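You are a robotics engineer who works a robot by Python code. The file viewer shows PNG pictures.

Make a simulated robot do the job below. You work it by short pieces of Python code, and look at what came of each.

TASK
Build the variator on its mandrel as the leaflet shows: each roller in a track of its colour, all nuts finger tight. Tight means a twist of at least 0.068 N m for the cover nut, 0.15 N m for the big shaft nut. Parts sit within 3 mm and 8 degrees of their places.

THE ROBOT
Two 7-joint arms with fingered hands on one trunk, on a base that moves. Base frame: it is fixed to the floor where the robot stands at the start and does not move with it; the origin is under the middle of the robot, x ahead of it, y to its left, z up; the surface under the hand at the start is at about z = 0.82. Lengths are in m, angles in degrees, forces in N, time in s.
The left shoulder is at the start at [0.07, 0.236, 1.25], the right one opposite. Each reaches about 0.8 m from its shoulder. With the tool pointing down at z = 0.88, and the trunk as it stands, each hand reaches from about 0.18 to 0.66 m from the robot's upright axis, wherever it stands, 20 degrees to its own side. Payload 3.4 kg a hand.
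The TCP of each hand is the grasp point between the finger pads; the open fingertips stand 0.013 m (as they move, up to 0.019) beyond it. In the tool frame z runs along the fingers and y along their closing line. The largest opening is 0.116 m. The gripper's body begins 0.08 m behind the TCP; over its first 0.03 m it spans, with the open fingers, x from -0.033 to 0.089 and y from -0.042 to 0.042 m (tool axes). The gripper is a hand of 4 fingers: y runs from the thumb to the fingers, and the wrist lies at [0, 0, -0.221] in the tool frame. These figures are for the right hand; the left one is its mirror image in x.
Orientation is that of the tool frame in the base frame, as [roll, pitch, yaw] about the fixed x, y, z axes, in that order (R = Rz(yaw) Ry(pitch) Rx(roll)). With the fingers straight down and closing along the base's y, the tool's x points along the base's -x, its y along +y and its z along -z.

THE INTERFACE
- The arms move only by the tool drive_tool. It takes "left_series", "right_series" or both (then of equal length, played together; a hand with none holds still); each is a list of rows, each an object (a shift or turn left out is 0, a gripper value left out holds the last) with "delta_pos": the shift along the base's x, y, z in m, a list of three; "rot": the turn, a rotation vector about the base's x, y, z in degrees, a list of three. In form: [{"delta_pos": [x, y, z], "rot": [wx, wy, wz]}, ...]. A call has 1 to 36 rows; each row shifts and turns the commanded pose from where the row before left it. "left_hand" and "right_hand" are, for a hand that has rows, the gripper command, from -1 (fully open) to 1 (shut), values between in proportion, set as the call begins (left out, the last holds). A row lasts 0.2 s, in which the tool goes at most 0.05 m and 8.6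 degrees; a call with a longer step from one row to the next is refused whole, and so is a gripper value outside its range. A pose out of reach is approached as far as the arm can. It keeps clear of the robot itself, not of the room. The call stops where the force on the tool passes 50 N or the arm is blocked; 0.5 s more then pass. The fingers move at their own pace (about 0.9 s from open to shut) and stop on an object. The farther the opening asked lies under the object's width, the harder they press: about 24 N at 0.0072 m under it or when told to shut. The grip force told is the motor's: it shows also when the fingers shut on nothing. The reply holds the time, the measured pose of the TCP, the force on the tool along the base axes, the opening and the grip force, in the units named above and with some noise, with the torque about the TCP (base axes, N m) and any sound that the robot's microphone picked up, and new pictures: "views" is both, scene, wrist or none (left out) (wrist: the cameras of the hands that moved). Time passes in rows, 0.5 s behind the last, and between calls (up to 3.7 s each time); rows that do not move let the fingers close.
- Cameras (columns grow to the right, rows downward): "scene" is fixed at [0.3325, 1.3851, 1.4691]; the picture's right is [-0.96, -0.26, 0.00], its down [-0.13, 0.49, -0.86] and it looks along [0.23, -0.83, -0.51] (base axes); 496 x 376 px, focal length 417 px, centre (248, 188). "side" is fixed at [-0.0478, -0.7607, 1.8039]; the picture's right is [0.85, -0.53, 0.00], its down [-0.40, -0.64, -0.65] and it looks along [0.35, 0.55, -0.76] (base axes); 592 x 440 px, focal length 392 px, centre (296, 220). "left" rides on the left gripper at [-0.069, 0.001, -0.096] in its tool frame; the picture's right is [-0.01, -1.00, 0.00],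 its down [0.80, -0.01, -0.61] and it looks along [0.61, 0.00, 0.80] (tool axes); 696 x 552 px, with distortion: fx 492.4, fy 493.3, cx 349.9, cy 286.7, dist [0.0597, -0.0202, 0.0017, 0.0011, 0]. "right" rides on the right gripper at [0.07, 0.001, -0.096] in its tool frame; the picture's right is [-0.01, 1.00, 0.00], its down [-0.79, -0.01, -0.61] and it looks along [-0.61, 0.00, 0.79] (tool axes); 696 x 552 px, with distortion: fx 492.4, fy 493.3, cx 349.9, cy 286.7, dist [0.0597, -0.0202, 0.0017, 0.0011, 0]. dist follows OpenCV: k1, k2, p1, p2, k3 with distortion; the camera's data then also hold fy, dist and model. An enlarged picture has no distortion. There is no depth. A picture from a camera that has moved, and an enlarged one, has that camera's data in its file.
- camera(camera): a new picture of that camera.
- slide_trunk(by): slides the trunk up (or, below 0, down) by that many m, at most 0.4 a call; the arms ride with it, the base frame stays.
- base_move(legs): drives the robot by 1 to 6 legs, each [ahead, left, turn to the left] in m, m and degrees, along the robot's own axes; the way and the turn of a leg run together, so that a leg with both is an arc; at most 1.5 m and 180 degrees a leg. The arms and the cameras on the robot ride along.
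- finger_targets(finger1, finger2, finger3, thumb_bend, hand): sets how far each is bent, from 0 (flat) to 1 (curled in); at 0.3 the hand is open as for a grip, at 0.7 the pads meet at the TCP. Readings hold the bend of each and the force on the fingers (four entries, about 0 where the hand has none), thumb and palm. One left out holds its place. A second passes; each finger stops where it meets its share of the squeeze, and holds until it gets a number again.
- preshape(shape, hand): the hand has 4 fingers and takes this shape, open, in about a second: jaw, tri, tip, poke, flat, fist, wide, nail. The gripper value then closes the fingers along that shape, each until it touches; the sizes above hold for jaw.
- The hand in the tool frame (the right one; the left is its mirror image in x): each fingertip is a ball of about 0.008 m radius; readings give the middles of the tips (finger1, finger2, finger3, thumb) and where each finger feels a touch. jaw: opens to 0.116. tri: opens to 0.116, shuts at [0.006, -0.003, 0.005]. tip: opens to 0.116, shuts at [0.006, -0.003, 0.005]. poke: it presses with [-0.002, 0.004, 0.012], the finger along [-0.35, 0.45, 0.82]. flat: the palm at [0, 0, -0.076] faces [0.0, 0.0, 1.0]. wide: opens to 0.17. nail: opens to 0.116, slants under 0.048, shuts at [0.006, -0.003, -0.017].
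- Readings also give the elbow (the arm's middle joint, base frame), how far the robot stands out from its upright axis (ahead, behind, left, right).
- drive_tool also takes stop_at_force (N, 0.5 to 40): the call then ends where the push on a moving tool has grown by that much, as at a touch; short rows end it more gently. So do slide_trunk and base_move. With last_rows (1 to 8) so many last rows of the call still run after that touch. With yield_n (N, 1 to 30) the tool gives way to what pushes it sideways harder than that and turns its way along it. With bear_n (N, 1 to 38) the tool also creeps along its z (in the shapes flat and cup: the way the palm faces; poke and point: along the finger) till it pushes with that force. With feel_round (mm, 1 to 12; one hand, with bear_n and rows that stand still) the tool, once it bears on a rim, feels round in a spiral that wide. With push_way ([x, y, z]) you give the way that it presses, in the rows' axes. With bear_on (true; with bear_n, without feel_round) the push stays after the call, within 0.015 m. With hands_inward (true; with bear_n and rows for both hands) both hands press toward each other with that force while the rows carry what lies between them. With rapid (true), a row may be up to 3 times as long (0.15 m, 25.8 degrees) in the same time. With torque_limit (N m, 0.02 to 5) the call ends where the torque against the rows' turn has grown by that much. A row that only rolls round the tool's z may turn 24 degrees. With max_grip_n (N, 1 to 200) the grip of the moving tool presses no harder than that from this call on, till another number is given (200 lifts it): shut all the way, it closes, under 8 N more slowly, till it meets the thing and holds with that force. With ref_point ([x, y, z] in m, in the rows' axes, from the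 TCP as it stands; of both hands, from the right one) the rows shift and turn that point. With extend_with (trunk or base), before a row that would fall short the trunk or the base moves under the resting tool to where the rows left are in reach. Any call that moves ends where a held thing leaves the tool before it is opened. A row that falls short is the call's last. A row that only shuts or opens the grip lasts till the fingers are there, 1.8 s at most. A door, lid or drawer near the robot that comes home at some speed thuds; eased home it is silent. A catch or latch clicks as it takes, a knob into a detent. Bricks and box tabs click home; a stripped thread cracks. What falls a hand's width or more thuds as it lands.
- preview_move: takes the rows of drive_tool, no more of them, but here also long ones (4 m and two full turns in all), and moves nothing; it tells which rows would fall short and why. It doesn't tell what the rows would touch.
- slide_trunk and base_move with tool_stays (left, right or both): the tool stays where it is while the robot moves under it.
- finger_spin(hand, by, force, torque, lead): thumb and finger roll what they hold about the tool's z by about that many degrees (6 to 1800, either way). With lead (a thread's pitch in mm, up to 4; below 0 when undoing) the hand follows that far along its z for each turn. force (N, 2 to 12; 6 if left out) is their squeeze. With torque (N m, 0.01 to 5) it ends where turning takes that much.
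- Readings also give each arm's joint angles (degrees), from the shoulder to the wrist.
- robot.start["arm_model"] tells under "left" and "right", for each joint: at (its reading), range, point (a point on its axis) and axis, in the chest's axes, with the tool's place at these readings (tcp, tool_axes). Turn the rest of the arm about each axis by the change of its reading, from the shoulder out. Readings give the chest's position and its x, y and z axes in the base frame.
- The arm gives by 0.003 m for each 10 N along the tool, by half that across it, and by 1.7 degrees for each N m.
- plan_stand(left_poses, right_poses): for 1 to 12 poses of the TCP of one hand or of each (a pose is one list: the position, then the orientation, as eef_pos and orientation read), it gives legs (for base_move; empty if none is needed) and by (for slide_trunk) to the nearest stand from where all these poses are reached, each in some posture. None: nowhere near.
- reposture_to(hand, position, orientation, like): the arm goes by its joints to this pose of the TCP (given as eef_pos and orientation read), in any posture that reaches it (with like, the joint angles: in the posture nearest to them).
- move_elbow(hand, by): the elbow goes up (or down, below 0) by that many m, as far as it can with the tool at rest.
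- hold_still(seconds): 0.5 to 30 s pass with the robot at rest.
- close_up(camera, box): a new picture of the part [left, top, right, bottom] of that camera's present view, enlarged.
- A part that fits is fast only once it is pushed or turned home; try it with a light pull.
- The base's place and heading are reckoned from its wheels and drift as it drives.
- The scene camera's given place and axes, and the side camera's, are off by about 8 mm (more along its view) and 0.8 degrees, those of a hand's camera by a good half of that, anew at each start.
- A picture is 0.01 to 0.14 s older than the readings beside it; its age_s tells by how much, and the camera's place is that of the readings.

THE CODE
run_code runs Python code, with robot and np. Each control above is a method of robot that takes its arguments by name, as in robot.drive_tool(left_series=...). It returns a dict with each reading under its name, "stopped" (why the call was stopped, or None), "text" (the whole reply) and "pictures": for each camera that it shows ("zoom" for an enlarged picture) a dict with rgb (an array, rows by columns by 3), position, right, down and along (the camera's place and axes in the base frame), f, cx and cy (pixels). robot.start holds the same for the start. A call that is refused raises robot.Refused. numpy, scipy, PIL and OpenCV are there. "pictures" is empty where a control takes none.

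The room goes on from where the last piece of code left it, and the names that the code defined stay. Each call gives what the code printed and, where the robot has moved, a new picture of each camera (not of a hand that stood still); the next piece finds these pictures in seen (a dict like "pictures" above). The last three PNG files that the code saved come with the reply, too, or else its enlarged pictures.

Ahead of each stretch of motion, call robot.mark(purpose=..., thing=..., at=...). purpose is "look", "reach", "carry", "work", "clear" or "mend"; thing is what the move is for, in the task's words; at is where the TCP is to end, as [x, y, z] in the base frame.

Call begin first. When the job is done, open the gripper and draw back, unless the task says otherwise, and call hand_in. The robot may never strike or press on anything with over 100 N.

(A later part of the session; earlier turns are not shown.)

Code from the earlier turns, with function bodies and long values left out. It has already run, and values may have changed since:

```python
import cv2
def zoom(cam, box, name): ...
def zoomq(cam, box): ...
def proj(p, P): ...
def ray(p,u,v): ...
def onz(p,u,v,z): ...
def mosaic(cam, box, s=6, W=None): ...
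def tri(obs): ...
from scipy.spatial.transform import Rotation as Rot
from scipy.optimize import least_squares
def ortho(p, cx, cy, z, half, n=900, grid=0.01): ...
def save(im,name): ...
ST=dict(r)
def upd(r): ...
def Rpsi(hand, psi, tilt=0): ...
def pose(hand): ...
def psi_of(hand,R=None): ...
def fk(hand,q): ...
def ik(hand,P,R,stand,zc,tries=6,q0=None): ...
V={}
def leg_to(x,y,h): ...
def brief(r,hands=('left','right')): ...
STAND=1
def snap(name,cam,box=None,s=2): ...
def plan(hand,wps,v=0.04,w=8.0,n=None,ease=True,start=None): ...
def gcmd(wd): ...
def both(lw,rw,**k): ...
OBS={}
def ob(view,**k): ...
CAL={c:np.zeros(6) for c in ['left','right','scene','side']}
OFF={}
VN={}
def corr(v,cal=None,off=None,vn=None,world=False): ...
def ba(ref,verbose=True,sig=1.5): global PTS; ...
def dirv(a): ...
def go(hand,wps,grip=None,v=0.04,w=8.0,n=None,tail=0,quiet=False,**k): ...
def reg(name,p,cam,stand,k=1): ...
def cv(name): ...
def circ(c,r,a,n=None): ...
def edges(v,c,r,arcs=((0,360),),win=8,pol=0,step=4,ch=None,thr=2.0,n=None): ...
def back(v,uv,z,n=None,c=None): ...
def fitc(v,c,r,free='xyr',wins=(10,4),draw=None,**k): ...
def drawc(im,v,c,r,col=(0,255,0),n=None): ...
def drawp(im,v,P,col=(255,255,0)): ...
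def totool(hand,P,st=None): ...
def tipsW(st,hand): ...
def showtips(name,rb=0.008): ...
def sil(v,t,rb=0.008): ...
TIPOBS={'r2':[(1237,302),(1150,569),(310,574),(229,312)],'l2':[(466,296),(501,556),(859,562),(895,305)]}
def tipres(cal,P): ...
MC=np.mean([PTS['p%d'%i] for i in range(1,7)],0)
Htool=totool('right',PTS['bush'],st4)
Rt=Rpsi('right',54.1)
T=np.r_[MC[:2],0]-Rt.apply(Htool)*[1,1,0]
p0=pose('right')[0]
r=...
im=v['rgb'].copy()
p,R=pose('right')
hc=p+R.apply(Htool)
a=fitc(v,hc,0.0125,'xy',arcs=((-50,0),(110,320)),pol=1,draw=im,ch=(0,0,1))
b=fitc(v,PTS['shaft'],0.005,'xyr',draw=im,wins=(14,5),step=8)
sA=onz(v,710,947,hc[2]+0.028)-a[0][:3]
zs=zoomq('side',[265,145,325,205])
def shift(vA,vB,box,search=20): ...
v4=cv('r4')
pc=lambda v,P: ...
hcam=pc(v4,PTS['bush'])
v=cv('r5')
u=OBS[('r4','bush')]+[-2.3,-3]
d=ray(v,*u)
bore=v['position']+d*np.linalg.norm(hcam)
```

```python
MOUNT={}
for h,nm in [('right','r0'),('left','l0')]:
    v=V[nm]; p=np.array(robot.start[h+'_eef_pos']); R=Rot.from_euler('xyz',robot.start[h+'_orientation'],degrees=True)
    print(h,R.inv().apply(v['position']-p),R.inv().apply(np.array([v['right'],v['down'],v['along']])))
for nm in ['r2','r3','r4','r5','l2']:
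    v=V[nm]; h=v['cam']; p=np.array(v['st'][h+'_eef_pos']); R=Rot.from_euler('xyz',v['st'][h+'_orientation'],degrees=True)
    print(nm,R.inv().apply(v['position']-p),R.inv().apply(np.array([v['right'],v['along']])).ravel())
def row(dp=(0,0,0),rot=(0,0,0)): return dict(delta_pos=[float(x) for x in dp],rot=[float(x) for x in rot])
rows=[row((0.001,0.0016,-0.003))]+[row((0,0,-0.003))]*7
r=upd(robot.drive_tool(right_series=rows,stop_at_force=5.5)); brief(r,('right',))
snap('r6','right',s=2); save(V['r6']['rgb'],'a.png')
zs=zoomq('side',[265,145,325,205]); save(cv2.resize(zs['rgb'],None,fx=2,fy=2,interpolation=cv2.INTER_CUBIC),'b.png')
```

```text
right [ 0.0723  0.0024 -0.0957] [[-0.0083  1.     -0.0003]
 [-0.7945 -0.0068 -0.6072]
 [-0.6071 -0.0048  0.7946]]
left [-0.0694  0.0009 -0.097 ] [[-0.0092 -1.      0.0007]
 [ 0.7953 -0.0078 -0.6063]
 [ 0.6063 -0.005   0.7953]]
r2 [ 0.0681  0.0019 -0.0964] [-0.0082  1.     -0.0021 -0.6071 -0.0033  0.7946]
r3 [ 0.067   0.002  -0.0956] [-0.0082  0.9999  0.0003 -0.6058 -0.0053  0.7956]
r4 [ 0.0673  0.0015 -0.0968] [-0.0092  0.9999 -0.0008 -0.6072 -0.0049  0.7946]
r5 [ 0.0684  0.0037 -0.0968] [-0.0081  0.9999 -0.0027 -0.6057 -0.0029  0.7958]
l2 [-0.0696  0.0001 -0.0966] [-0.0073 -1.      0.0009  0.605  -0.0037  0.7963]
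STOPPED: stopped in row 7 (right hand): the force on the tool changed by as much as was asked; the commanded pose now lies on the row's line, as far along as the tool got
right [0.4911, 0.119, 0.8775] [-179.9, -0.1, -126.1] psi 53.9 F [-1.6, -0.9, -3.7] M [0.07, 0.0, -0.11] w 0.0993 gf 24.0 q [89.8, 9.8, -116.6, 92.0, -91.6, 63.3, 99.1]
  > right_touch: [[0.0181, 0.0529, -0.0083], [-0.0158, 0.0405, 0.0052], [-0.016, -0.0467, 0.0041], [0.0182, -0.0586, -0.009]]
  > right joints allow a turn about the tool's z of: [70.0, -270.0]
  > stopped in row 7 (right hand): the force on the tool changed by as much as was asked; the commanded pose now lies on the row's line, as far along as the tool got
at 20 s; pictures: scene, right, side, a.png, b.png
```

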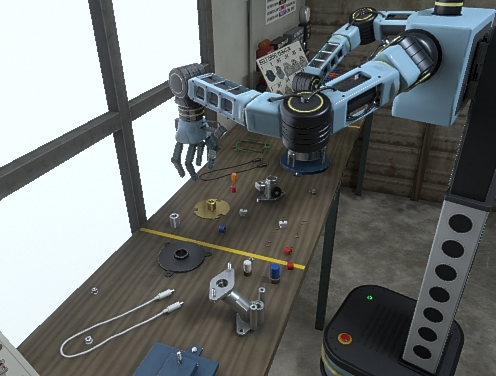

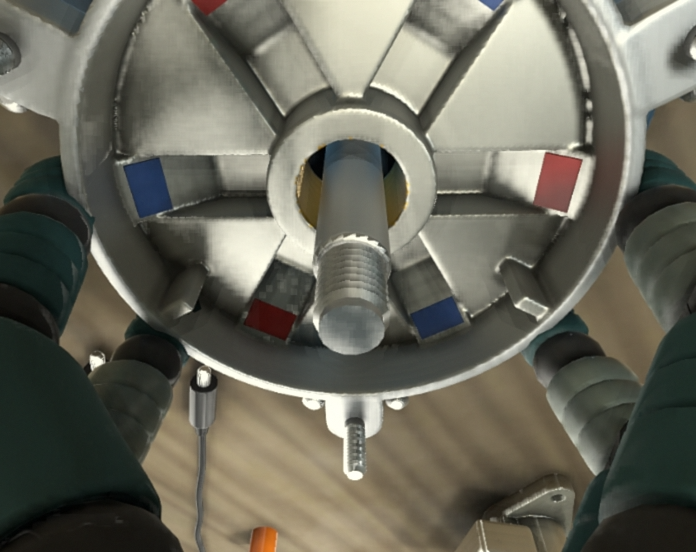

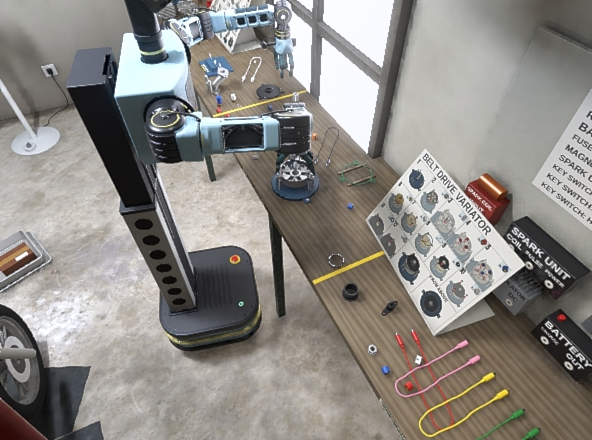

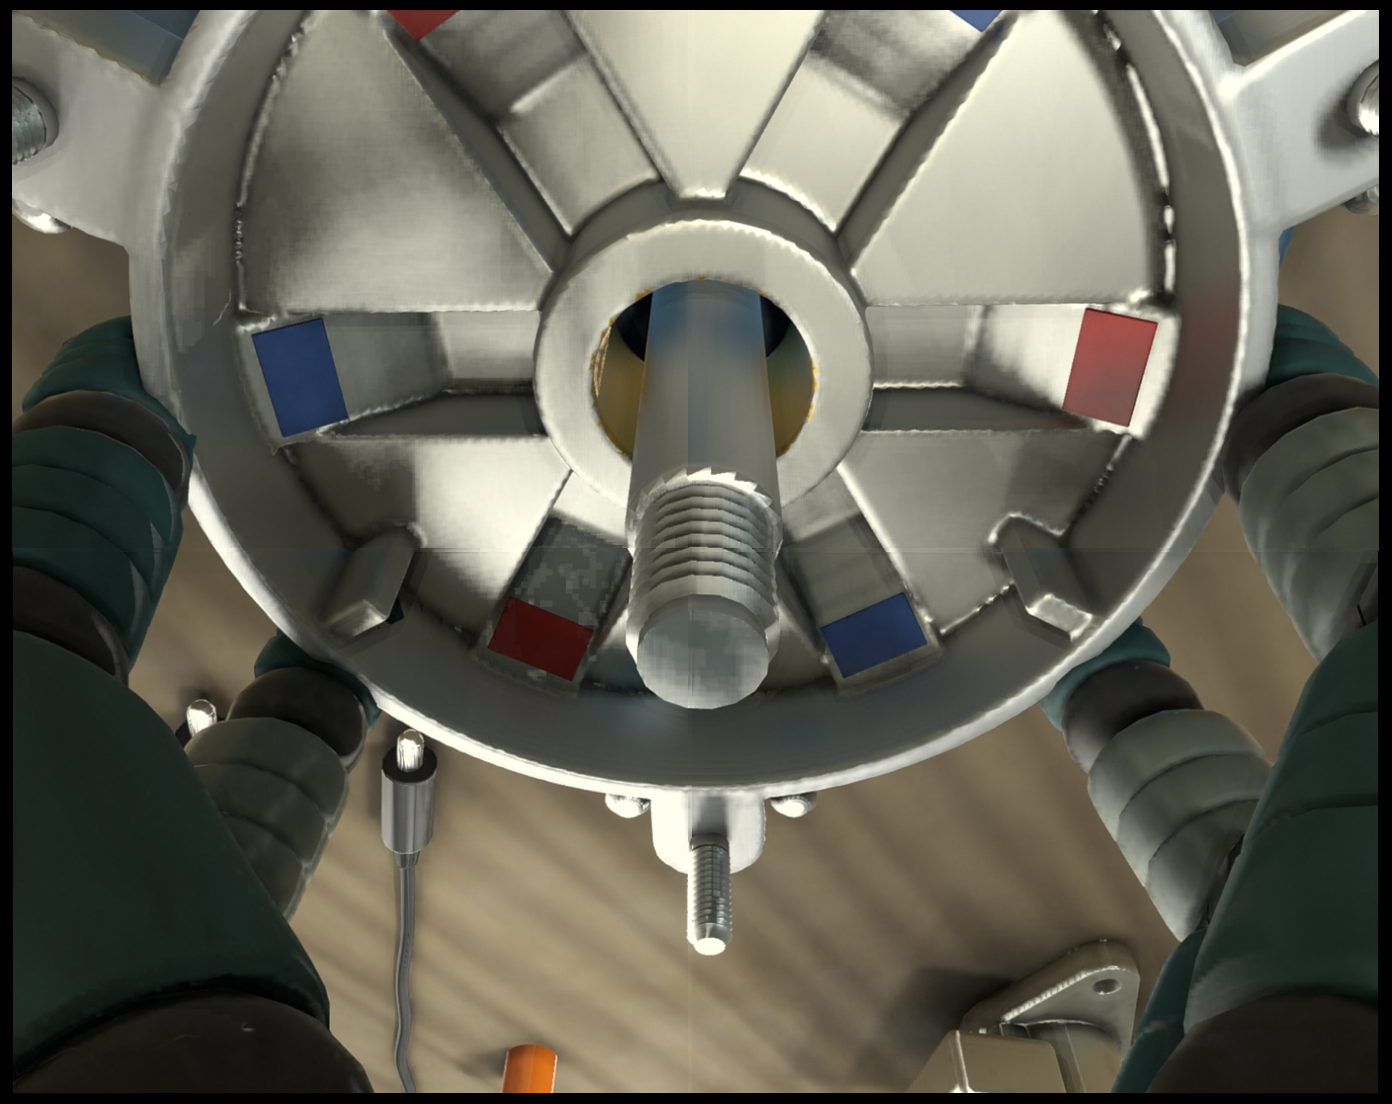

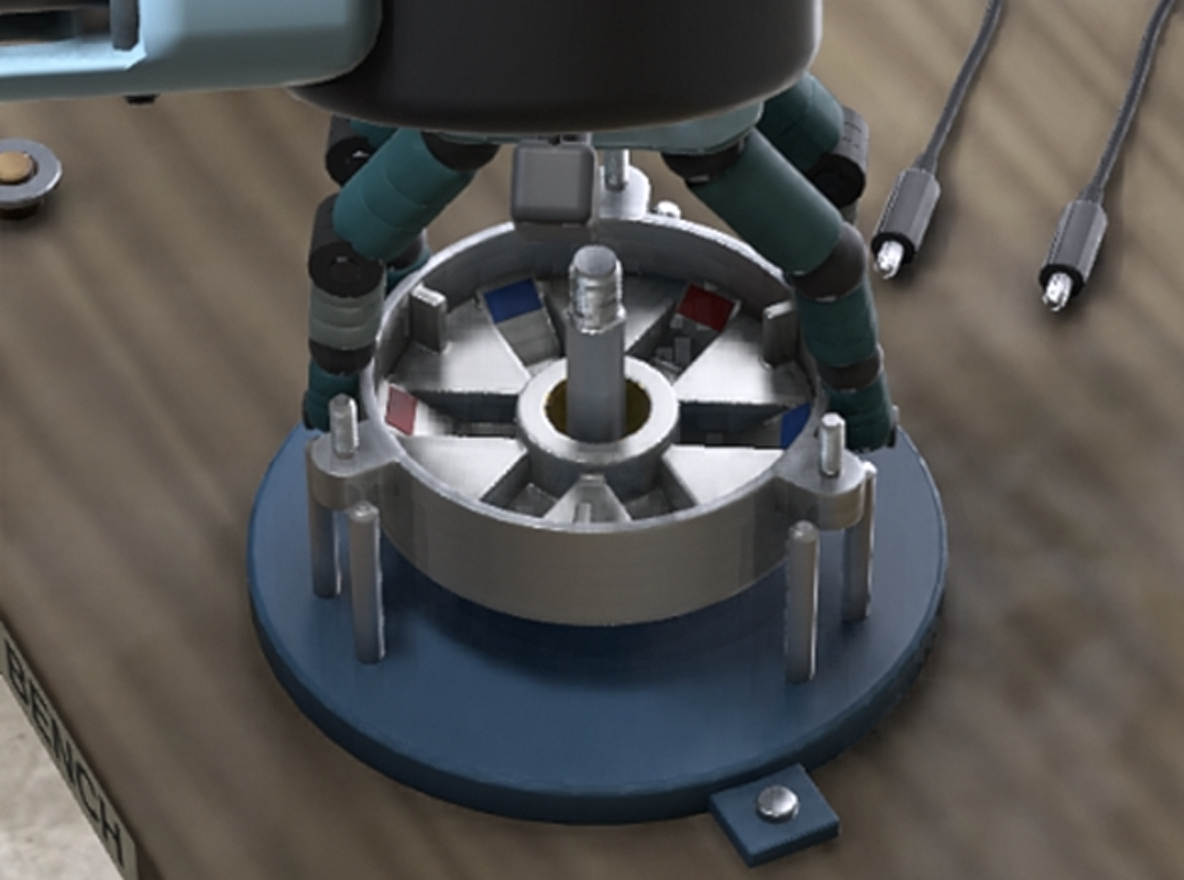

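```python
MT={'right':(np.array([0.07,0.001,-0.096]),np.array([[-0.0083,1,-0.0005],[-0.7948,-0.0068,-0.6068],[-0.6068,-0.0047,0.7949]]).T),
    'left':(np.array([-0.0694,0.001,-0.0964]),np.array([[-0.0085,-1,0.0007],[0.7956,-0.0072,-0.6058],[0.6058,-0.0046,0.7956]]).T)}
def toolpose(v):
    t,Rm=MT[v['cam']]; Rc=np.array([v['right'],v['down'],v['along']],float).T
    R=Rot.from_matrix(Rc)*Rot.from_matrix(Rm).inv(); return np.array(v['position'])-R.apply(t),R
def tv(name,P):   # world point -> tool frame of that view
    p,R=toolpose(V[name]); return R.inv().apply(np.array(P)-p)
def tipsV(v):
    p,R=toolpose(v); return p+R.apply(np.array(v['st'][v['cam']+'_fingertips']))
def tipres(cal,P):
    out=[]
    for nm,obs in TIPOBS.items():
        v=corr(V[nm],cal); T=tipsV(V[nm])
        for t,(u,vv) in zip(T,obs):
            s=sil(v,t); out+= [((s[:,0].min() if u>700 else s[:,0].max())-u)/5,(s[:,1].min()-vv)/6]
    return np.array(out)
EXTRA=[lambda cal,P: (tv('r4',P['bush'])[1:]-[-0.0029,0.003])/[0.0004,0.002],tipres]
v=cv('r5'); ob('r5',shaft=tuple(proj(v,b[0][:3])[0]),plug1=(229,668))
v=cv('r6'); b6=fitc(v,PTS['shaft'],0.005,'xyr',wins=(16,5),step=8); print(b6); ob('r6',shaft=tuple(proj(v,b6[0][:3])[0]),plug1=(201,706),plug2=(411,737),p4=(794,806),p3=(628,806))
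ba(1); print(tipres(CAL,None).round(1))
for k in VN: print(k,np.degrees(VN[k][:3]).round(2),(VN[k][3:]*1000).round(2))
Htool=tv('r4',PTS['bush']); print(Htool)
for nm in ['r4','r5','r6']: print(nm,toolpose(V[nm])[0],V[nm]['st']['right_eef_pos'],psi_of('right',toolpose(V[nm])[1]))
v4=cv('r4'); hcam=pc(v4,PTS['bush']); v=cv('r6')
print([shift(V['r4'],V['r6'],box) for box in [(235,305,370,460),(1050,295,1175,445),(475,590,610,700),(810,585,940,700)]])
u=OBS[('r4','bush')]+[-2.3,-5]; bore=v['position']+ray(v,*u)*np.linalg.norm(hcam); print('bore',bore,'shaft',PTS['shaft'],PTS['shaft']-bore)
MC=np.mean([PTS['p%d'%i] for i in range(1,7)],0); print(MC)
sA=onz(v,710,946,bore[2]+0.028)-bore; print(np.degrees(np.arctan2(sA[1],sA[0])), np.hypot(*sA[:2]))
angs=[np.degrees(np.arctan2(*(PTS['p%d'%i]-MC)[1::-1])) for i in range(1,7)]
MA=np.mean([(angs[0]+angs[1])/2+120,(angs[2]+angs[3])/2,(angs[4]+angs[5]+360)/2-120]); print(MA)
```

```text
(array([0.4822, 0.1013, 0.9193, 0.0053]), 0.11107518650302091, 40)
l1 rms 0.4 []
l2 rms 0.2 []
r0 rms 0.6 []
r1 rms 0.6 []
r2 rms 0.7 []
r3 rms 0.7 []
r4 rms 0.4 []
r5 rms 1.2 []
r6 rms 0.4 []
sc1 rms 0.5 []
sd1 rms 0.7 []
sd2 rms 0.5 []
zh rms 0.8 []
zh2 rms 0.6 []
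left rot [-0.22 -0.07 -0.27] +- [0.25 0.25 0.21] t [ 3.5  2.  -2.1] +- [0.7 0.7 1.2]
right rot [-0.23 -0.31 -0.18] +- [0.11 0.11 0.11] t [-3.8  0.7 -0.9] +- [0.4 0.5 0.6]
scene rot [ 0.34 -0.14  0.52] +- [0.16 0.15 0.17] t [ 2.4  1.1 -0.1] +- [4.1 3.9 3.6]
side rot [-0.17 -0.5  -0.09] +- [0.15 0.17 0.17] t [3.2 0.5 2.6] +- [4.2 3.3 3.7]
{0: array([1.41, 4.19, 0.03])}
[ 0.1 -0.3 -1.4  0.6 -0.1  0.5  0.2 -0.3  0.3  0.3 -0.7 -0.1  0.2  0.4  0.4 -0.4]
l1 [ 0.05  0.05 -0.03] [-0.23  0.29 -0.  ]
l2 [-0.  0.  0.] [-0.02  0.   -0.02]
r0 [ 0.  0. -0.] [ 0.    0.   -0.03]
r1 [ 0.06 -0.04  0.01] [0.19 0.36 0.02]
r2 [-0.03  0.01 -0.03] [-0.   -0.27  0.05]
r3 [ 0.02 -0.02  0.02] [0.03 0.24 0.1 ]
r4 [0.01 0.01 0.01] [-0.22  0.06 -0.03]
r5 [ 0.01 -0.02  0.01] [ 0.66 -0.06  0.12]
r6 [-0.01  0.01  0.  ] [-0.32  0.01 -0.2 ]
[ 0.0187 -0.003   0.0028]
r4 [ 0.4311 -0.0795  0.8506] [0.4298, -0.0819, 0.8498] 51.14808839967473
r5 [0.4884 0.1187 0.8917] [0.4899, 0.1158, 0.891] 54.00764602675592
r6 [0.4919 0.1215 0.8771] [0.4911, 0.119, 0.8775] 53.88067794957979
[(array([-1.3046, -3.9622]), np.float32(0.98729914)), (array([-1.8583, -6.2126]), np.float32(0.9044918)), (array([-1.2101, -3.8266]), np.float32(0.97466606)), (array([-1.428 , -4.3994]), np.float32(0.9658586))]
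bore [0.4832 0.104  0.8739] shaft [0.482  0.1029 0.92  ] [-0.0012 -0.0011  0.0462]
[0.4823 0.1033 0.8795]
54.504432429175246 0.06596505215552224
54.25960321551315
at 20 s; pictures: none, as the robot has not moved
```

```python
print(toolpose(dict(seen['right'],cam='right'))[0])
for i in range(3):
    p=robot.camera(camera='right')['pictures']['right']; p['cam']='right'; print(toolpose(p)[0],p['age_s'])
p=zoomq('right',[200,100,500,340]); p['cam']='right'; print(toolpose(p)[0],p['age_s'])
```

```text
[0.4919 0.1215 0.8771]
[0.4919 0.1215 0.8771] 0.053
[0.4919 0.1215 0.8771] 0.053
[0.4919 0.1215 0.8771] 0.053
[0.4919 0.1215 0.8771] 0.053
at 20 s; pictures: 193_zoom.png
```

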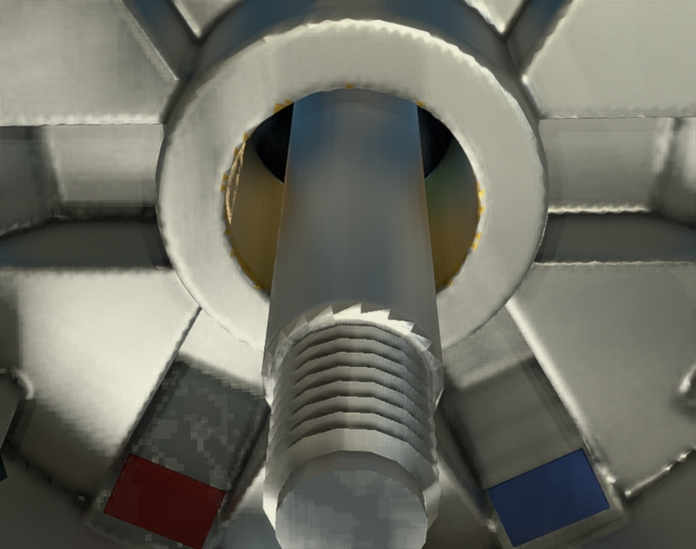

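```python
rows=[row((-0.0012,-0.0009,0.0003),(0,0,-0.1)),row()]+[row((0,0,-0.0015))]*5
r=upd(robot.drive_tool(right_series=rows,stop_at_force=5)); brief(r,('right',))
snap('r7','right',s=2); print(toolpose(V['r7'])[0])
v=cv('r7'); b7=fitc(v,PTS['shaft'],0.0052,'xy',wins=(16,5),step=8); print(b7)
print([shift(V['r4'],V['r7'],box) for box in [(235,305,370,460),(1050,295,1175,445),(475,590,610,700),(810,585,940,700)]])
save(V['r7']['rgb'],'a.png')
zs=zoomq('side',[265,145,325,205]); save(cv2.resize(zs['rgb'],None,fx=2,fy=2,interpolation=cv2.INTER_CUBIC),'b.png')
```

```text
STOPPED: stopped in row 5 (right hand): the force on the tool changed by as much as was asked; the commanded pose now lies on the row's line, as far along as the tool got
right [0.4906, 0.1176, 0.8773] [-179.9, 0.1, -126.1] psi 53.9 F [-0.8, 0.0, -3.6] M [0.05, 0.03, -0.02] w 0.0994 gf 24.2 q [89.8, 10.0, -116.6, 92.3, -91.6, 63.3, 99.0]
  > right_touch: [[0.0191, 0.0534, -0.0072], [-0.0162, 0.041, 0.005], [-0.0163, -0.0472, 0.0037], [0.0182, -0.0589, -0.009]]
  > right joints allow a turn about the tool's z of: [70.0, -270.0]
  > stopped in row 5 (right hand): the force on the tool changed by as much as was asked; the commanded pose now lies on the row's line, as far along as the tool got
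[0.4897 0.1194 0.8759]
(array([0.4821, 0.1029, 0.92  , 0.0052]), 0.17538996300823106, 10)
[(array([-1.9944, -2.8386]), np.float32(0.9880491)), (array([-2.8096, -7.1305]), np.float32(0.90418416)), (array([-1.0711, -3.3777]), np.float32(0.9712136)), (array([-1.4765, -4.7662]), np.float32(0.9697815))]
at 22 s; pictures: scene, side, a.png, b.png
```

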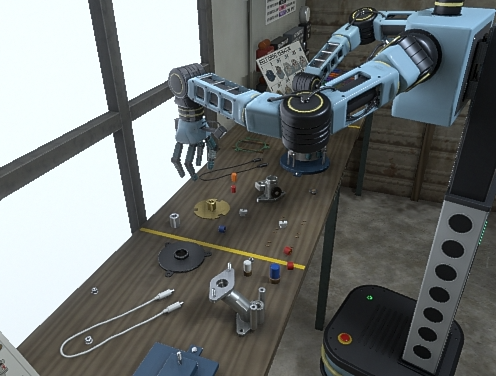

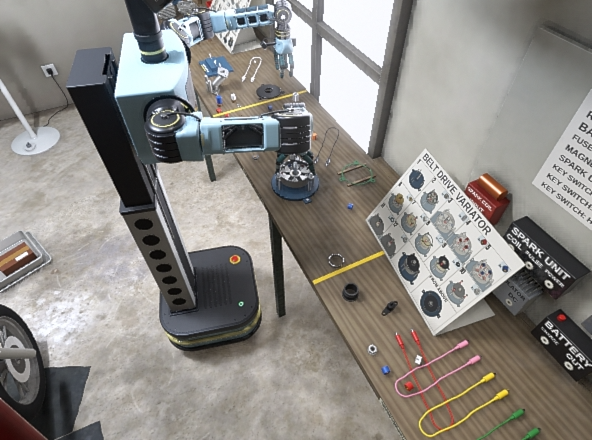

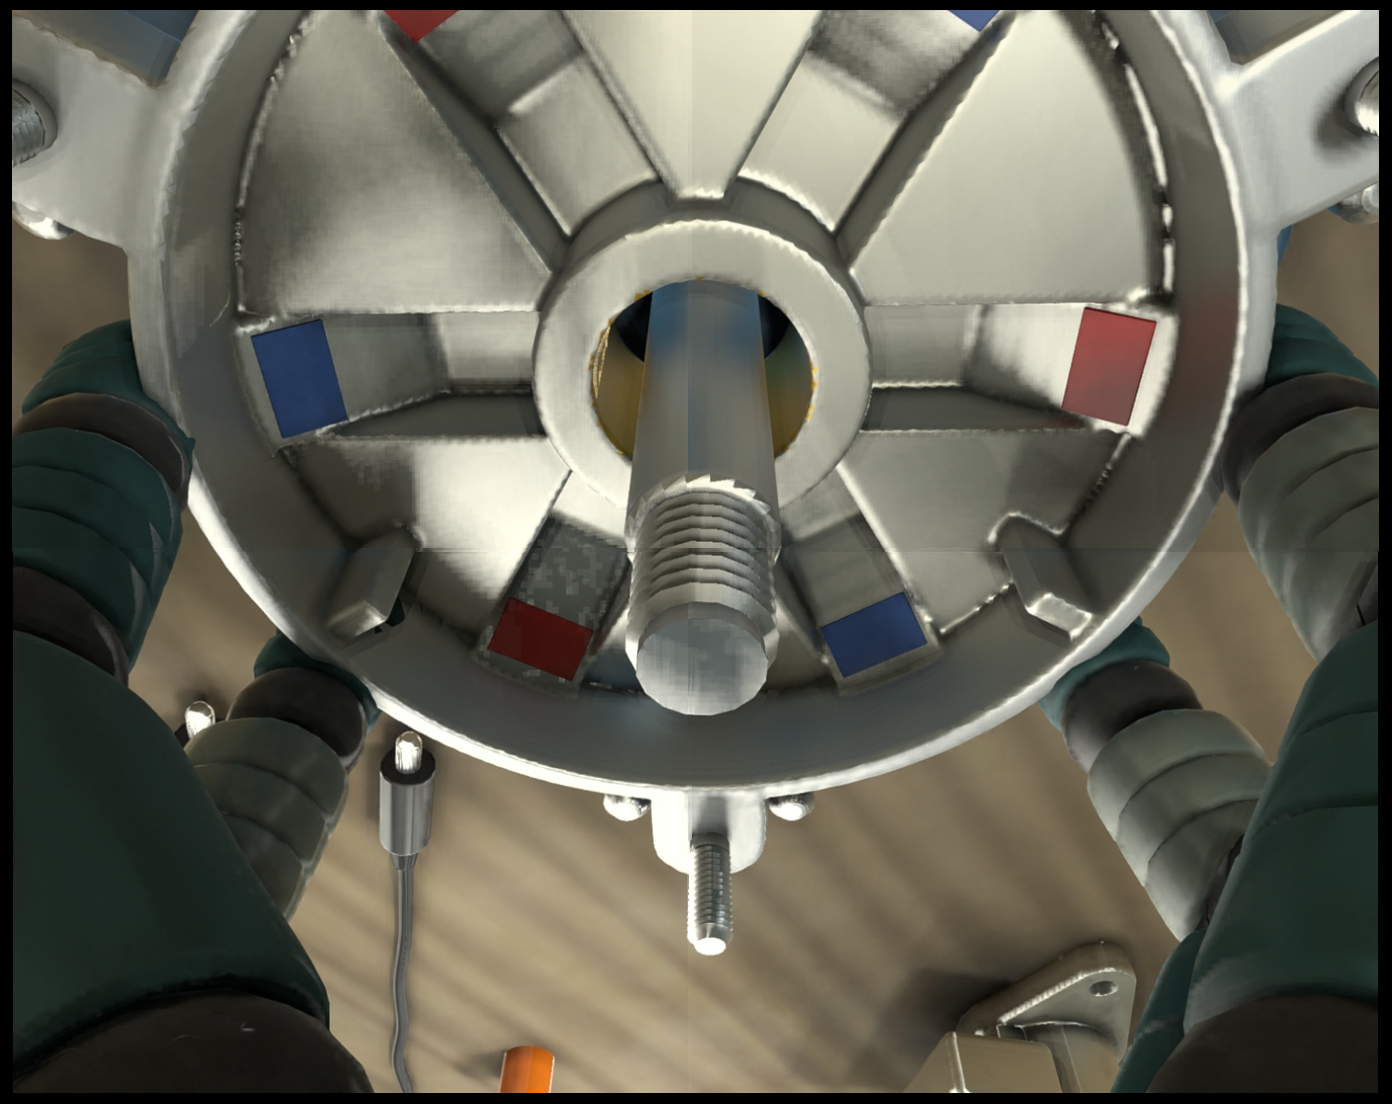

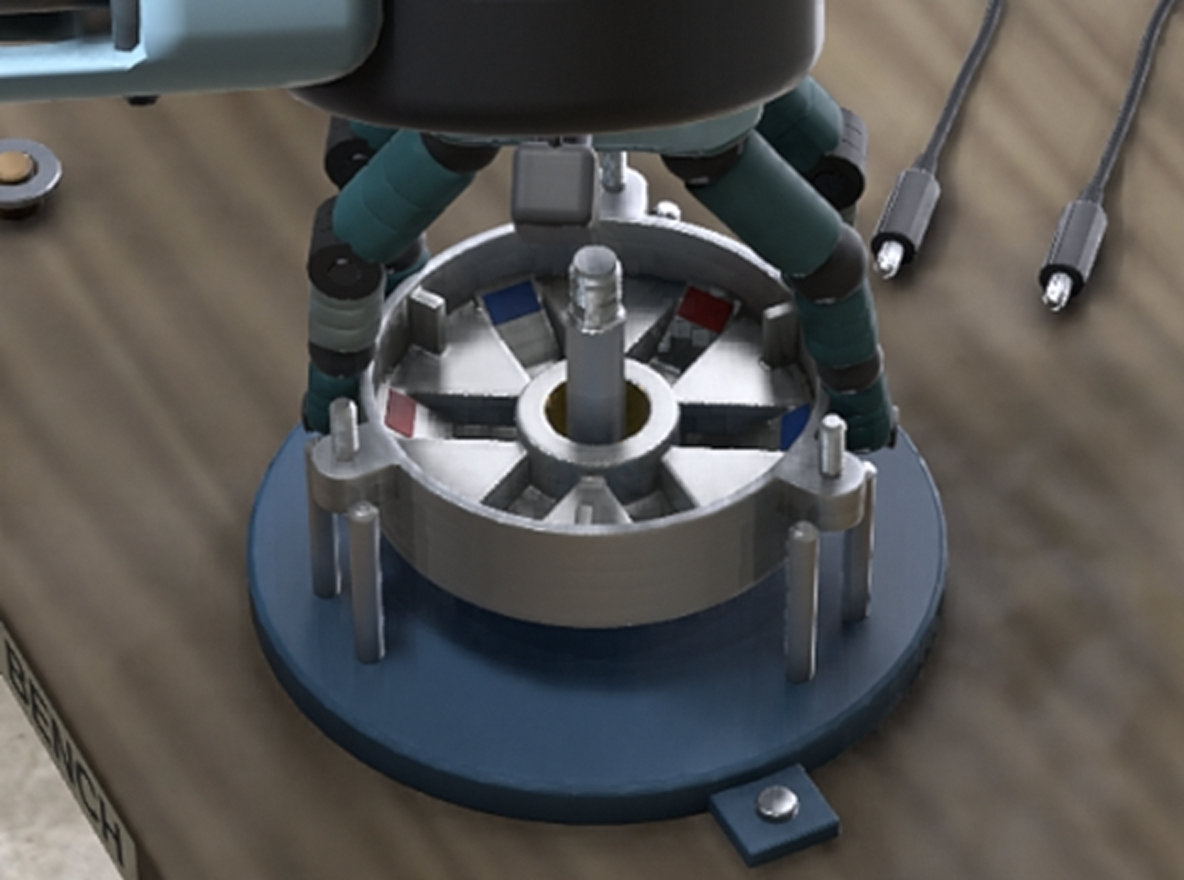

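```python
robot.mark(purpose="work",thing="housing",at=[0.4906,0.1176,0.876])
r=upd(robot.drive_tool(right_series=[row((0,0,-0.0015))]*2+[row()]*2)); brief(r,('right',)); print(r.get('right_mean force'))
F=np.array(r['right_mean force'])-[0,0,-5.3]; M=np.array(r['right_moment'])-[0.07,-0.04,-0.02]
print('support at',-M[1]/F[2],M[0]/F[2],F)
snap('r8','right',s=2); print(toolpose(V['r8'])[0]); save(V['r8']['rgb'],'a.png')
```

```text
right [0.4903, 0.1176, 0.877] [180.0, 0.1, -126.1] psi 53.9 F [1.8, 1.3, 6.2] M [0.09, 0.17, 0.01] w 0.0994 gf 23.9 q [89.7, 10.1, -116.5, 92.1, -91.5, 63.3, 98.7]
  > right_touch: [[0.0184, 0.0539, -0.0091], [-0.0155, 0.041, 0.0046], [-0.0166, -0.0462, 0.0045], [0.0184, -0.0597, -0.0091]]
  > right joints allow a turn about the tool's z of: [70.0, -270.0]
[1.66, 2.13, 5.51]
support at -0.019426456984273824 0.0018501387604070297 [ 1.66  2.13 10.81]
[0.4894 0.1193 0.8756]
at 23 s; pictures: scene, side, a.png
```

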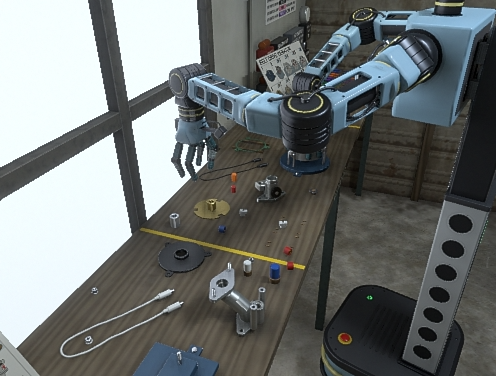

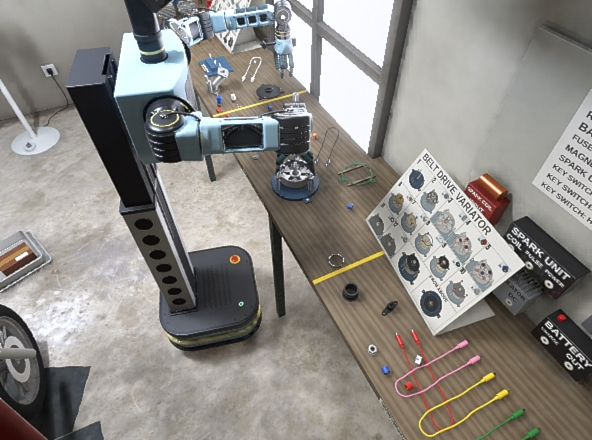

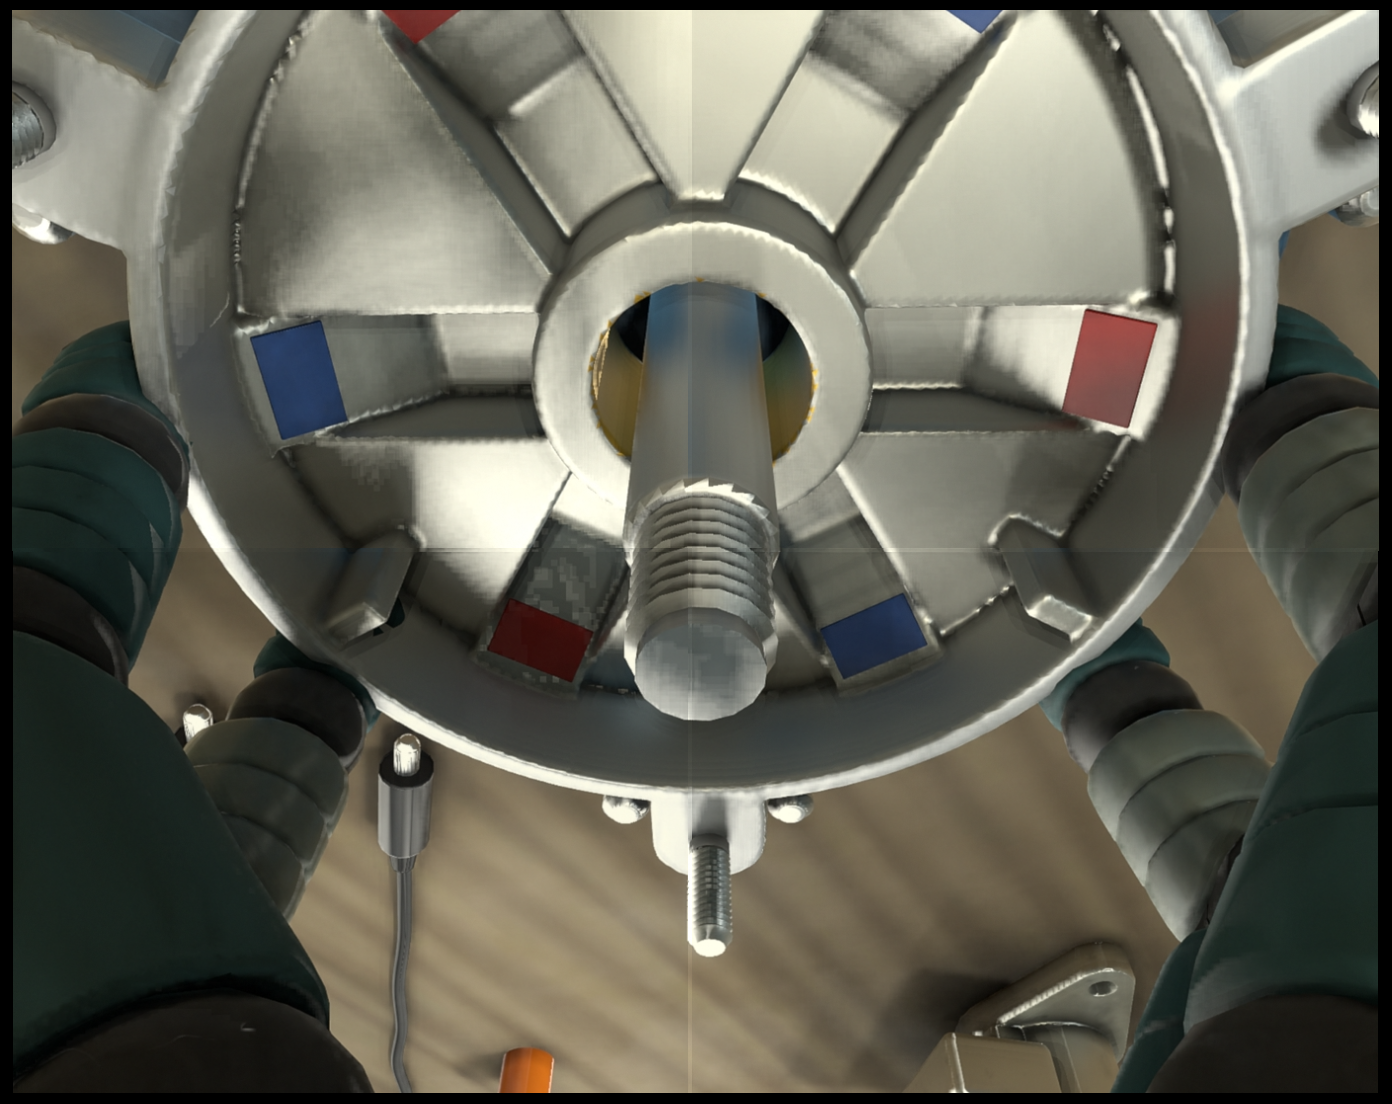

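```python
import inspect
src_note="view noise raised"
for k in V:
    if V[k]['cam'] in('left','right'): V[k]['loose']=V[k].get('loose',1)*1
def ba(ref,verbose=True,sig=1.2):
    global PTS
    views=sorted({k[0] for k in OBS}); names=sorted({k[1] for k in OBS})
    cnt={n:sum(1 for k in OBS if k[1]==n) for n in names}; names=[n for n in names if cnt[n]>1]
    stands=sorted({V[v]['stand'] for v in views}-{ref}); cams=list(CAL); hv=[v for v in views if V[v]['cam'] in('left','right')]
    X0=[PTS[n] if n in PTS else tri([(corr(V[v],off=OFF.get(V[v]['stand'])),*OBS[(v,n)]) for v in views if (v,n) in OBS])[0] for n in names]
    vns={v:[n for n in names if (v,n) in OBS] for v in views}; uvs={v:np.array([OBS[(v,n)] for n in vns[v]]) for v in views}
    def unpack(x):
        cal={c:x[6*j:6*j+6] for j,c in enumerate(cams)}; i=6*len(cams)
        off={s:x[i+3*j:i+3*j+3] for j,s in enumerate(stands)}; i+=3*len(stands)
        vn={v:x[i+6*j:i+6*j+6] for j,v in enumerate(hv)}; i+=6*len(hv)
        return cal,off,vn,dict(zip(names,x[i:].reshape(-1,3)))
    def f(x,rep=False):
        cal,off,vn,P=unpack(x); res=[]
        for v in views:
            ns=vns[v]
            if not ns: continue
            q=corr(V[v],cal,off.get(V[v]['stand']),vn.get(v))
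            e=proj(q,np.array([P[n] for n in ns]))-uvs[v]
            if rep:
                bad=[(n,np.round(d).tolist()) for n,d in zip(ns,e) if np.abs(d).max()>3]
                if bad: print(v,'rms %.1f'%np.sqrt((e**2).mean()),bad)
            res.append(e.ravel()/sig)
        for c in cams: res.append(cal[c]/(np.r_[[0.008]*3,[0.004]*3] if c in('left','right') else np.r_[[0.014]*3,0.008,0.008,0.014]))
        for s in stands: res.append(off[s]/[0.015,0.015,0.02])
        for v in hv: res.append(vn[v]/(np.r_[[0.001]*3,0.0007,0.0007,0.0005]*V[v].get('loose',1)))
        res+= [g(cal,P,vn) for g in EXTRA]
        return np.concatenate(res)
    x0=np.r_[np.concatenate([CAL[c] for c in cams]),np.concatenate([OFF.get(s,np.zeros(3)) for s in stands]),np.concatenate([VN.get(v,np.zeros(6)) for v in hv]),np.ravel(X0)]
    s=least_squares(f,x0,loss='soft_l1',f_scale=2,x_scale=1e-3,max_nfev=12)
    cal,off,vn,PTS=unpack(s.x); CAL.update(cal); OFF.clear(); OFF.update(off); VN.update(vn)
    sd=np.sqrt(np.diag(np.linalg.inv(s.jac.T@s.jac)))
    if verbose:
        f(s.x,True)
        for j,c in enumerate(cams[:2]): print(c,'rot',np.degrees(cal[c][:3]).round(2),'+-',np.degrees(sd[6*j:6*j+3]).round(2),'t',(cal[c][3:]*1000).round(1),'+-',(sd[6*j+3:6*j+6]*1000).round(1))
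        print({k:(o*[1000,1000,57.3]).round(2) for k,o in off.items()})
def cam2tool(name,P,cal=None,vn=None):
    # world point -> tool frame, through that view's corrected camera (pose noise cancels)
    v=V[name]; q=corr(v,cal,vn=vn if vn is not None else VN.get(name)); q0=corr(v,cal)
    Pc=pc(q,np.array(P)); W=q0['position']+np.array([q0['right'],q0['down'],q0['along']]).T@Pc
    return tv(name,W)
EXTRA=[lambda cal,P,vn: (cam2tool('r4',P['bush'],cal,vn['r4'])[1:]-[-0.0029,0.003])/[0.0004,0.002],lambda cal,P,vn: tipres(cal,P)]
V['r1']['loose']=2; V['l1']['loose']=2
ob('r8',shaft=(701,664),plug1=(197,711),plug2=(407,741),p4=(790,810),p3=(625,810))
ba(1)
for k in VN: print(k,np.degrees(VN[k][:3]).round(2),(VN[k][3:]*1000).round(2))
print(PTS['sleeve'],PTS['tape'],PTS['plate'])
z=snap('l2z','left',[350,140,470,240],s=6); v=corr(z,vn=VN['l2']); im=z['rgb'].copy()
a=fitc(v,PTS['sleeve'],0.012,'xyr',draw=im,pol=-1,wins=(14,5)); print(a)
b=fitc(v,PTS['sleeve'],0.0077,'xyr',draw=im,pol=1,wins=(14,5)); print(b)
c=fitc(v,[a[0][0],a[0][1],0.82],a[0][3],'z',arcs=((110,240),),draw=im,pol=-1,wins=(25,5)); print(c)
save(im,'a.png')
v=cv('l2'); print('back edge',onz(v,200,660,0.82),onz(v,820,590,0.82),onz(v,1050,565,0.82))
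save(np.hstack([ortho(cv('sd3'),0.37,-0.585,0.83,0.09,800),ortho(cv('l1'),0.48,0.58,0.83,0.11,800)]),'b.png')
```

```text
left rot [-0.2  -0.07 -0.21] +- [0.24 0.23 0.19] t [ 3.5  2.1 -1.9] +- [0.7 0.7 1.1]
right rot [-0.22 -0.33 -0.11] +- [0.12 0.14 0.12] t [-3.7  0.8 -0.8] +- [0.4 0.5 0.6]
{0: array([1.16, 3.67, 0.01])}
l1 [ 0.01  0.02 -0.02] [-0.35  0.36 -0.08]
l2 [-0.    0.01  0.01] [-0.17  0.   -0.07]
r0 [ 0.    0.01 -0.01] [-0.01  0.01 -0.16]
r1 [ 0.01 -0.   -0.02] [ 0.09  0.17 -0.04]
r2 [-0.04  0.02 -0.05] [-0.21 -0.69  0.14]
r3 [ 0.02 -0.03  0.02] [-0.26  0.19  0.03]
r4 [0.01 0.01 0.01] [-0.55 -0.03 -0.04]
r5 [ 0.02 -0.03  0.03] [ 0.69 -0.42 -0.13]
r6 [-0.02  0.01 -0.02] [-0.42 -0.29 -0.42]
r8 [ 0.02 -0.    0.01] [1.38 1.45 0.89]
[0.7637 0.5539 0.851 ] [0.4033 0.6342 0.8208] [0.6952 0.4546 0.8466]
(array([0.766 , 0.5548, 0.851 , 0.0119]), 0.015451157569031267, 90)
(array([0.7659, 0.5548, 0.851 , 0.0074]), 0.030912942133063098, 90)
(array([0.766 , 0.5548, 0.821 , 0.0119]), 0.0295492855681128, 33)
back edge [0.825  0.3105 0.82  ] [0.8487 0.5401 0.82  ] [0.8571 0.618  0.82  ]
at 23 s; pictures: a.png, b.png
```

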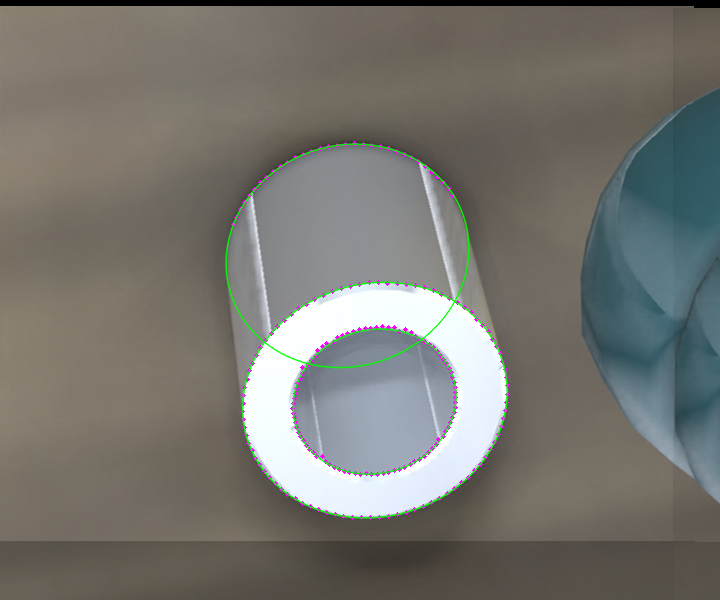

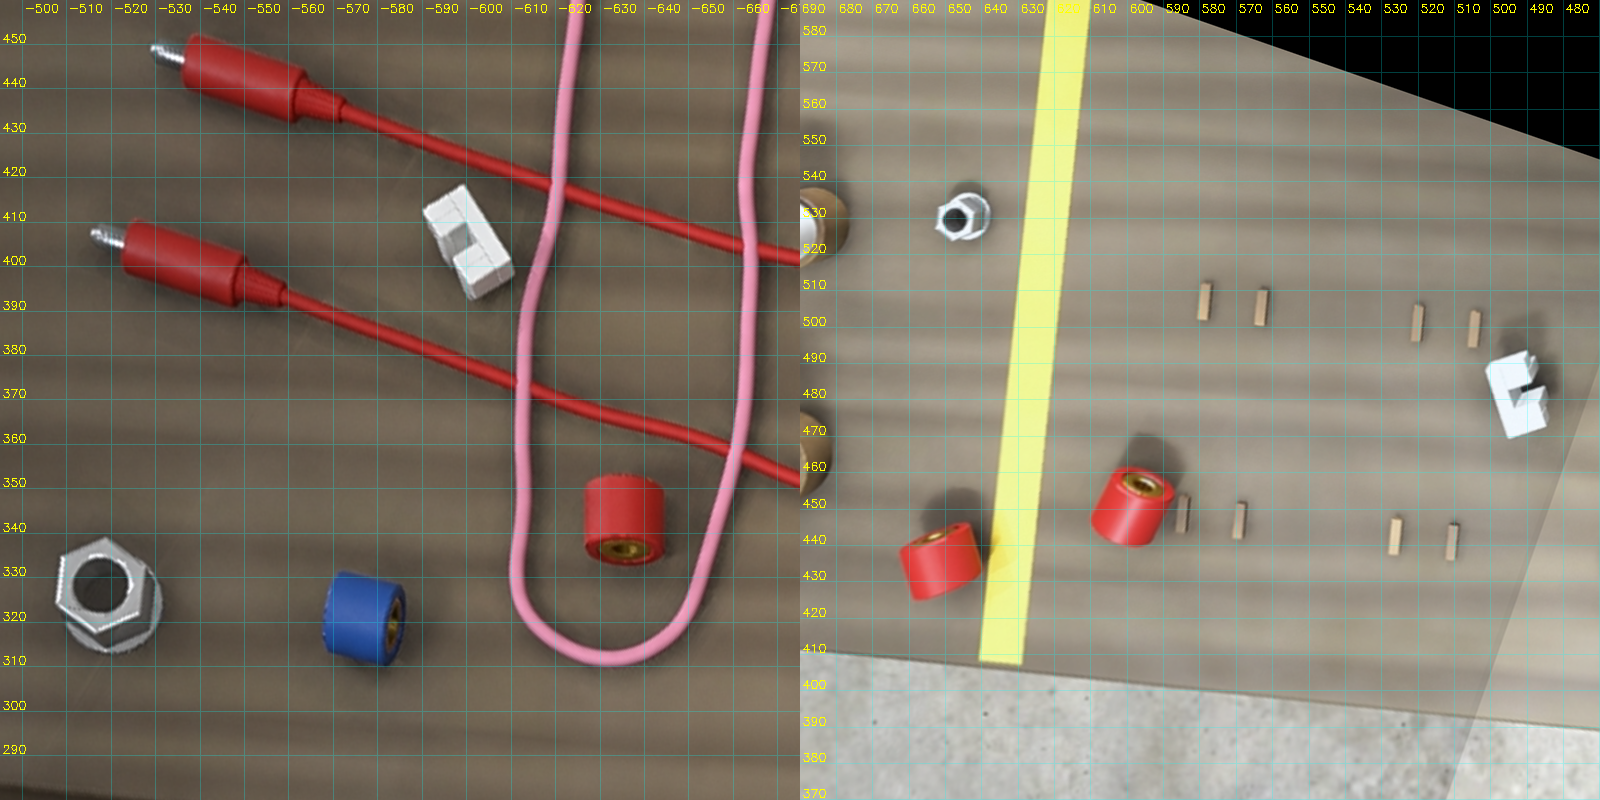

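```python
for nm in ['l2','l2z']:
    p,R=toolpose(V[nm]); print(nm,p,R.as_euler('xyz',degrees=True),V[nm]['st']['left_eef_pos'],V[nm]['st']['left_orientation'])
v=cv('l2'); a2=fitc(v,PTS['sleeve'],0.012,'xyr',pol=-1,wins=(6,3)); u2=proj(v,a2[0][:3])[0]; print((u2-[v['cx'],v['cy']])/v['f']*492.4)
v=corr(z,vn=VN['l2']); u2=proj(v,a[0][:3])[0]; print((u2-[v['cx'],v['cy']])/v['f']*492.4)
for nm in V:
    if V[nm]['cam'] in('left','right'):
        h=V[nm]['cam'];p,R=toolpose(V[nm]); Re=Rot.from_euler('xyz',V[nm]['st'][h+'_orientation'],degrees=True)
        print(nm,V[nm]['st']['t'],((p-V[nm]['st'][h+'_eef_pos'])*1000).round(1),np.degrees((R*Re.inv()).as_rotvec()).round(2),(VN[nm][3:]*1000).round(1) if nm in VN else '')
```

```text
l2 [0.6987 0.535  0.9912] [179.5864   0.2594 -15.2692] [0.6988, 0.5342, 0.9911] [179.6, 0.2, -15.2]
l2z [0.6999 0.5356 0.9915] [179.6089   0.217  -15.2565] [0.6982, 0.5349, 0.9913] [179.5, 0.2, -15.3]
[ 61.5412 -80.4239]
[ 62.4499 -79.5712]
r0 0.9 [-2.1  1.5 -0.4] [-0.01 -0.03 -0.  ] [-0.   0.  -0.2]
l0 0.9 [0.4 0.2 0.3] [0.   0.03 0.04] 
r1 2.8 [-1.3  2.  -1. ] [0.01 0.06 0.  ] [ 0.1  0.2 -0. ]
l1 2.8 [1.2 0.2 0.8] [ 0.09 -0.01 -0.05] [-0.4  0.4 -0.1]
r2 9.0 [-0.3  2.1  0.4] [0.05 0.08 0.  ] [-0.2 -0.7  0.1]
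l2 9.0 [-0.1  0.8  0.1] [ 0.    0.06 -0.07] [-0.2  0.  -0.1]
r2b 9.0 [-0.3  2.1  0.4] [0.05 0.08 0.  ] 
r3 11.7 [ 1.1  2.9 -0.5] [-0.08  0.01  0.  ] [-0.3  0.2  0. ]
r4 14.8 [1.3 2.4 0.8] [ 0.04  0.   -0.05] [-0.5 -0.  -0. ]
r5 18.4 [-1.5  2.9  0.7] [0.01 0.15 0.01] [ 0.7 -0.4 -0.1]
r6 20.4 [ 0.8  2.5 -0.4] [ 0.05 -0.24 -0.02] [-0.4 -0.3 -0.4]
r7 22.0 [-0.9  1.8 -1.4] [-0.17  0.05  0.07] 
r8 23.4 [-0.9  1.7 -1.4] [-0.12  0.1   0.04] [1.4 1.4 0.9]
l2z 23.4 [1.7 0.7 0.2] [ 0.11 -0.01  0.04]
at 23 s; pictures: none, as the robot has not moved
```

```python
BIAS={'right':np.array([-0.0003,0.0023,-0.0002]),'left':np.array([0.0008,0.0005,0.0003])}
def pose(hand):
    return np.array(ST[hand+'_eef_pos'],float)+BIAS[hand],Rot.from_euler('xyz',ST[hand+'_orientation'],degrees=True)
def snap(name,cam,box=None,s=2):
    box=box or [0,0,696,552]
    v=mosaic(cam,box,s=s); v['cam']=cam; v['stand']=STAND; v['st']=dict(ST)
    if cam in BIAS:
        v['rawpos']=v['position'].copy(); v['position']=v['position']+0.6*(pose(cam)[0]-toolpose(v)[0])
    V[name]=v; return v
robot.mark(purpose="clear",thing="housing",at=[0.39,-0.10,1.02])
p0=pose('right')[0]
rows=[row((0,0,0.002)),row()]+plan('right',[(p0+[0,0,0.055],None),(p0+[-0.02,-0.04,0.105],Rpsi('right',57)),((0.39,-0.10,1.02),Rpsi('right',72))],v=0.04)
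r=upd(robot.drive_tool(right_series=rows,right_hand=1-2*0.136/0.17)); brief(r,('right',))
snap('r9','right',[0,0,696,414]); save(V['r9']['rgb'],'a.png')
zs=zoomq('side',[265,145,325,205]); reg('zs1',zs,'side',0,2); save(V['zs1']['rgb'],'b.png')
zs=zoomq('scene',[270,125,340,180]); reg('zc1',zs,'scene',0,2); save(V['zc1']['rgb'],'c.png')
```

```text
right [0.3906, -0.1034, 1.0171] [180.0, 0.1, -108.0] psi 72.0 F [-0.5, 0.0, 0.2] M [0.0, 0.01, -0.02] w 0.1366 gf 0.0 q [111.3, 65.1, -114.6, 125.0, -85.7, 80.6, 56.1]
  > right joints allow a turn about the tool's z of: [110.0, -220.0]
at 26 s; pictures: scene, right, side, a.png, b.png, c.png
```

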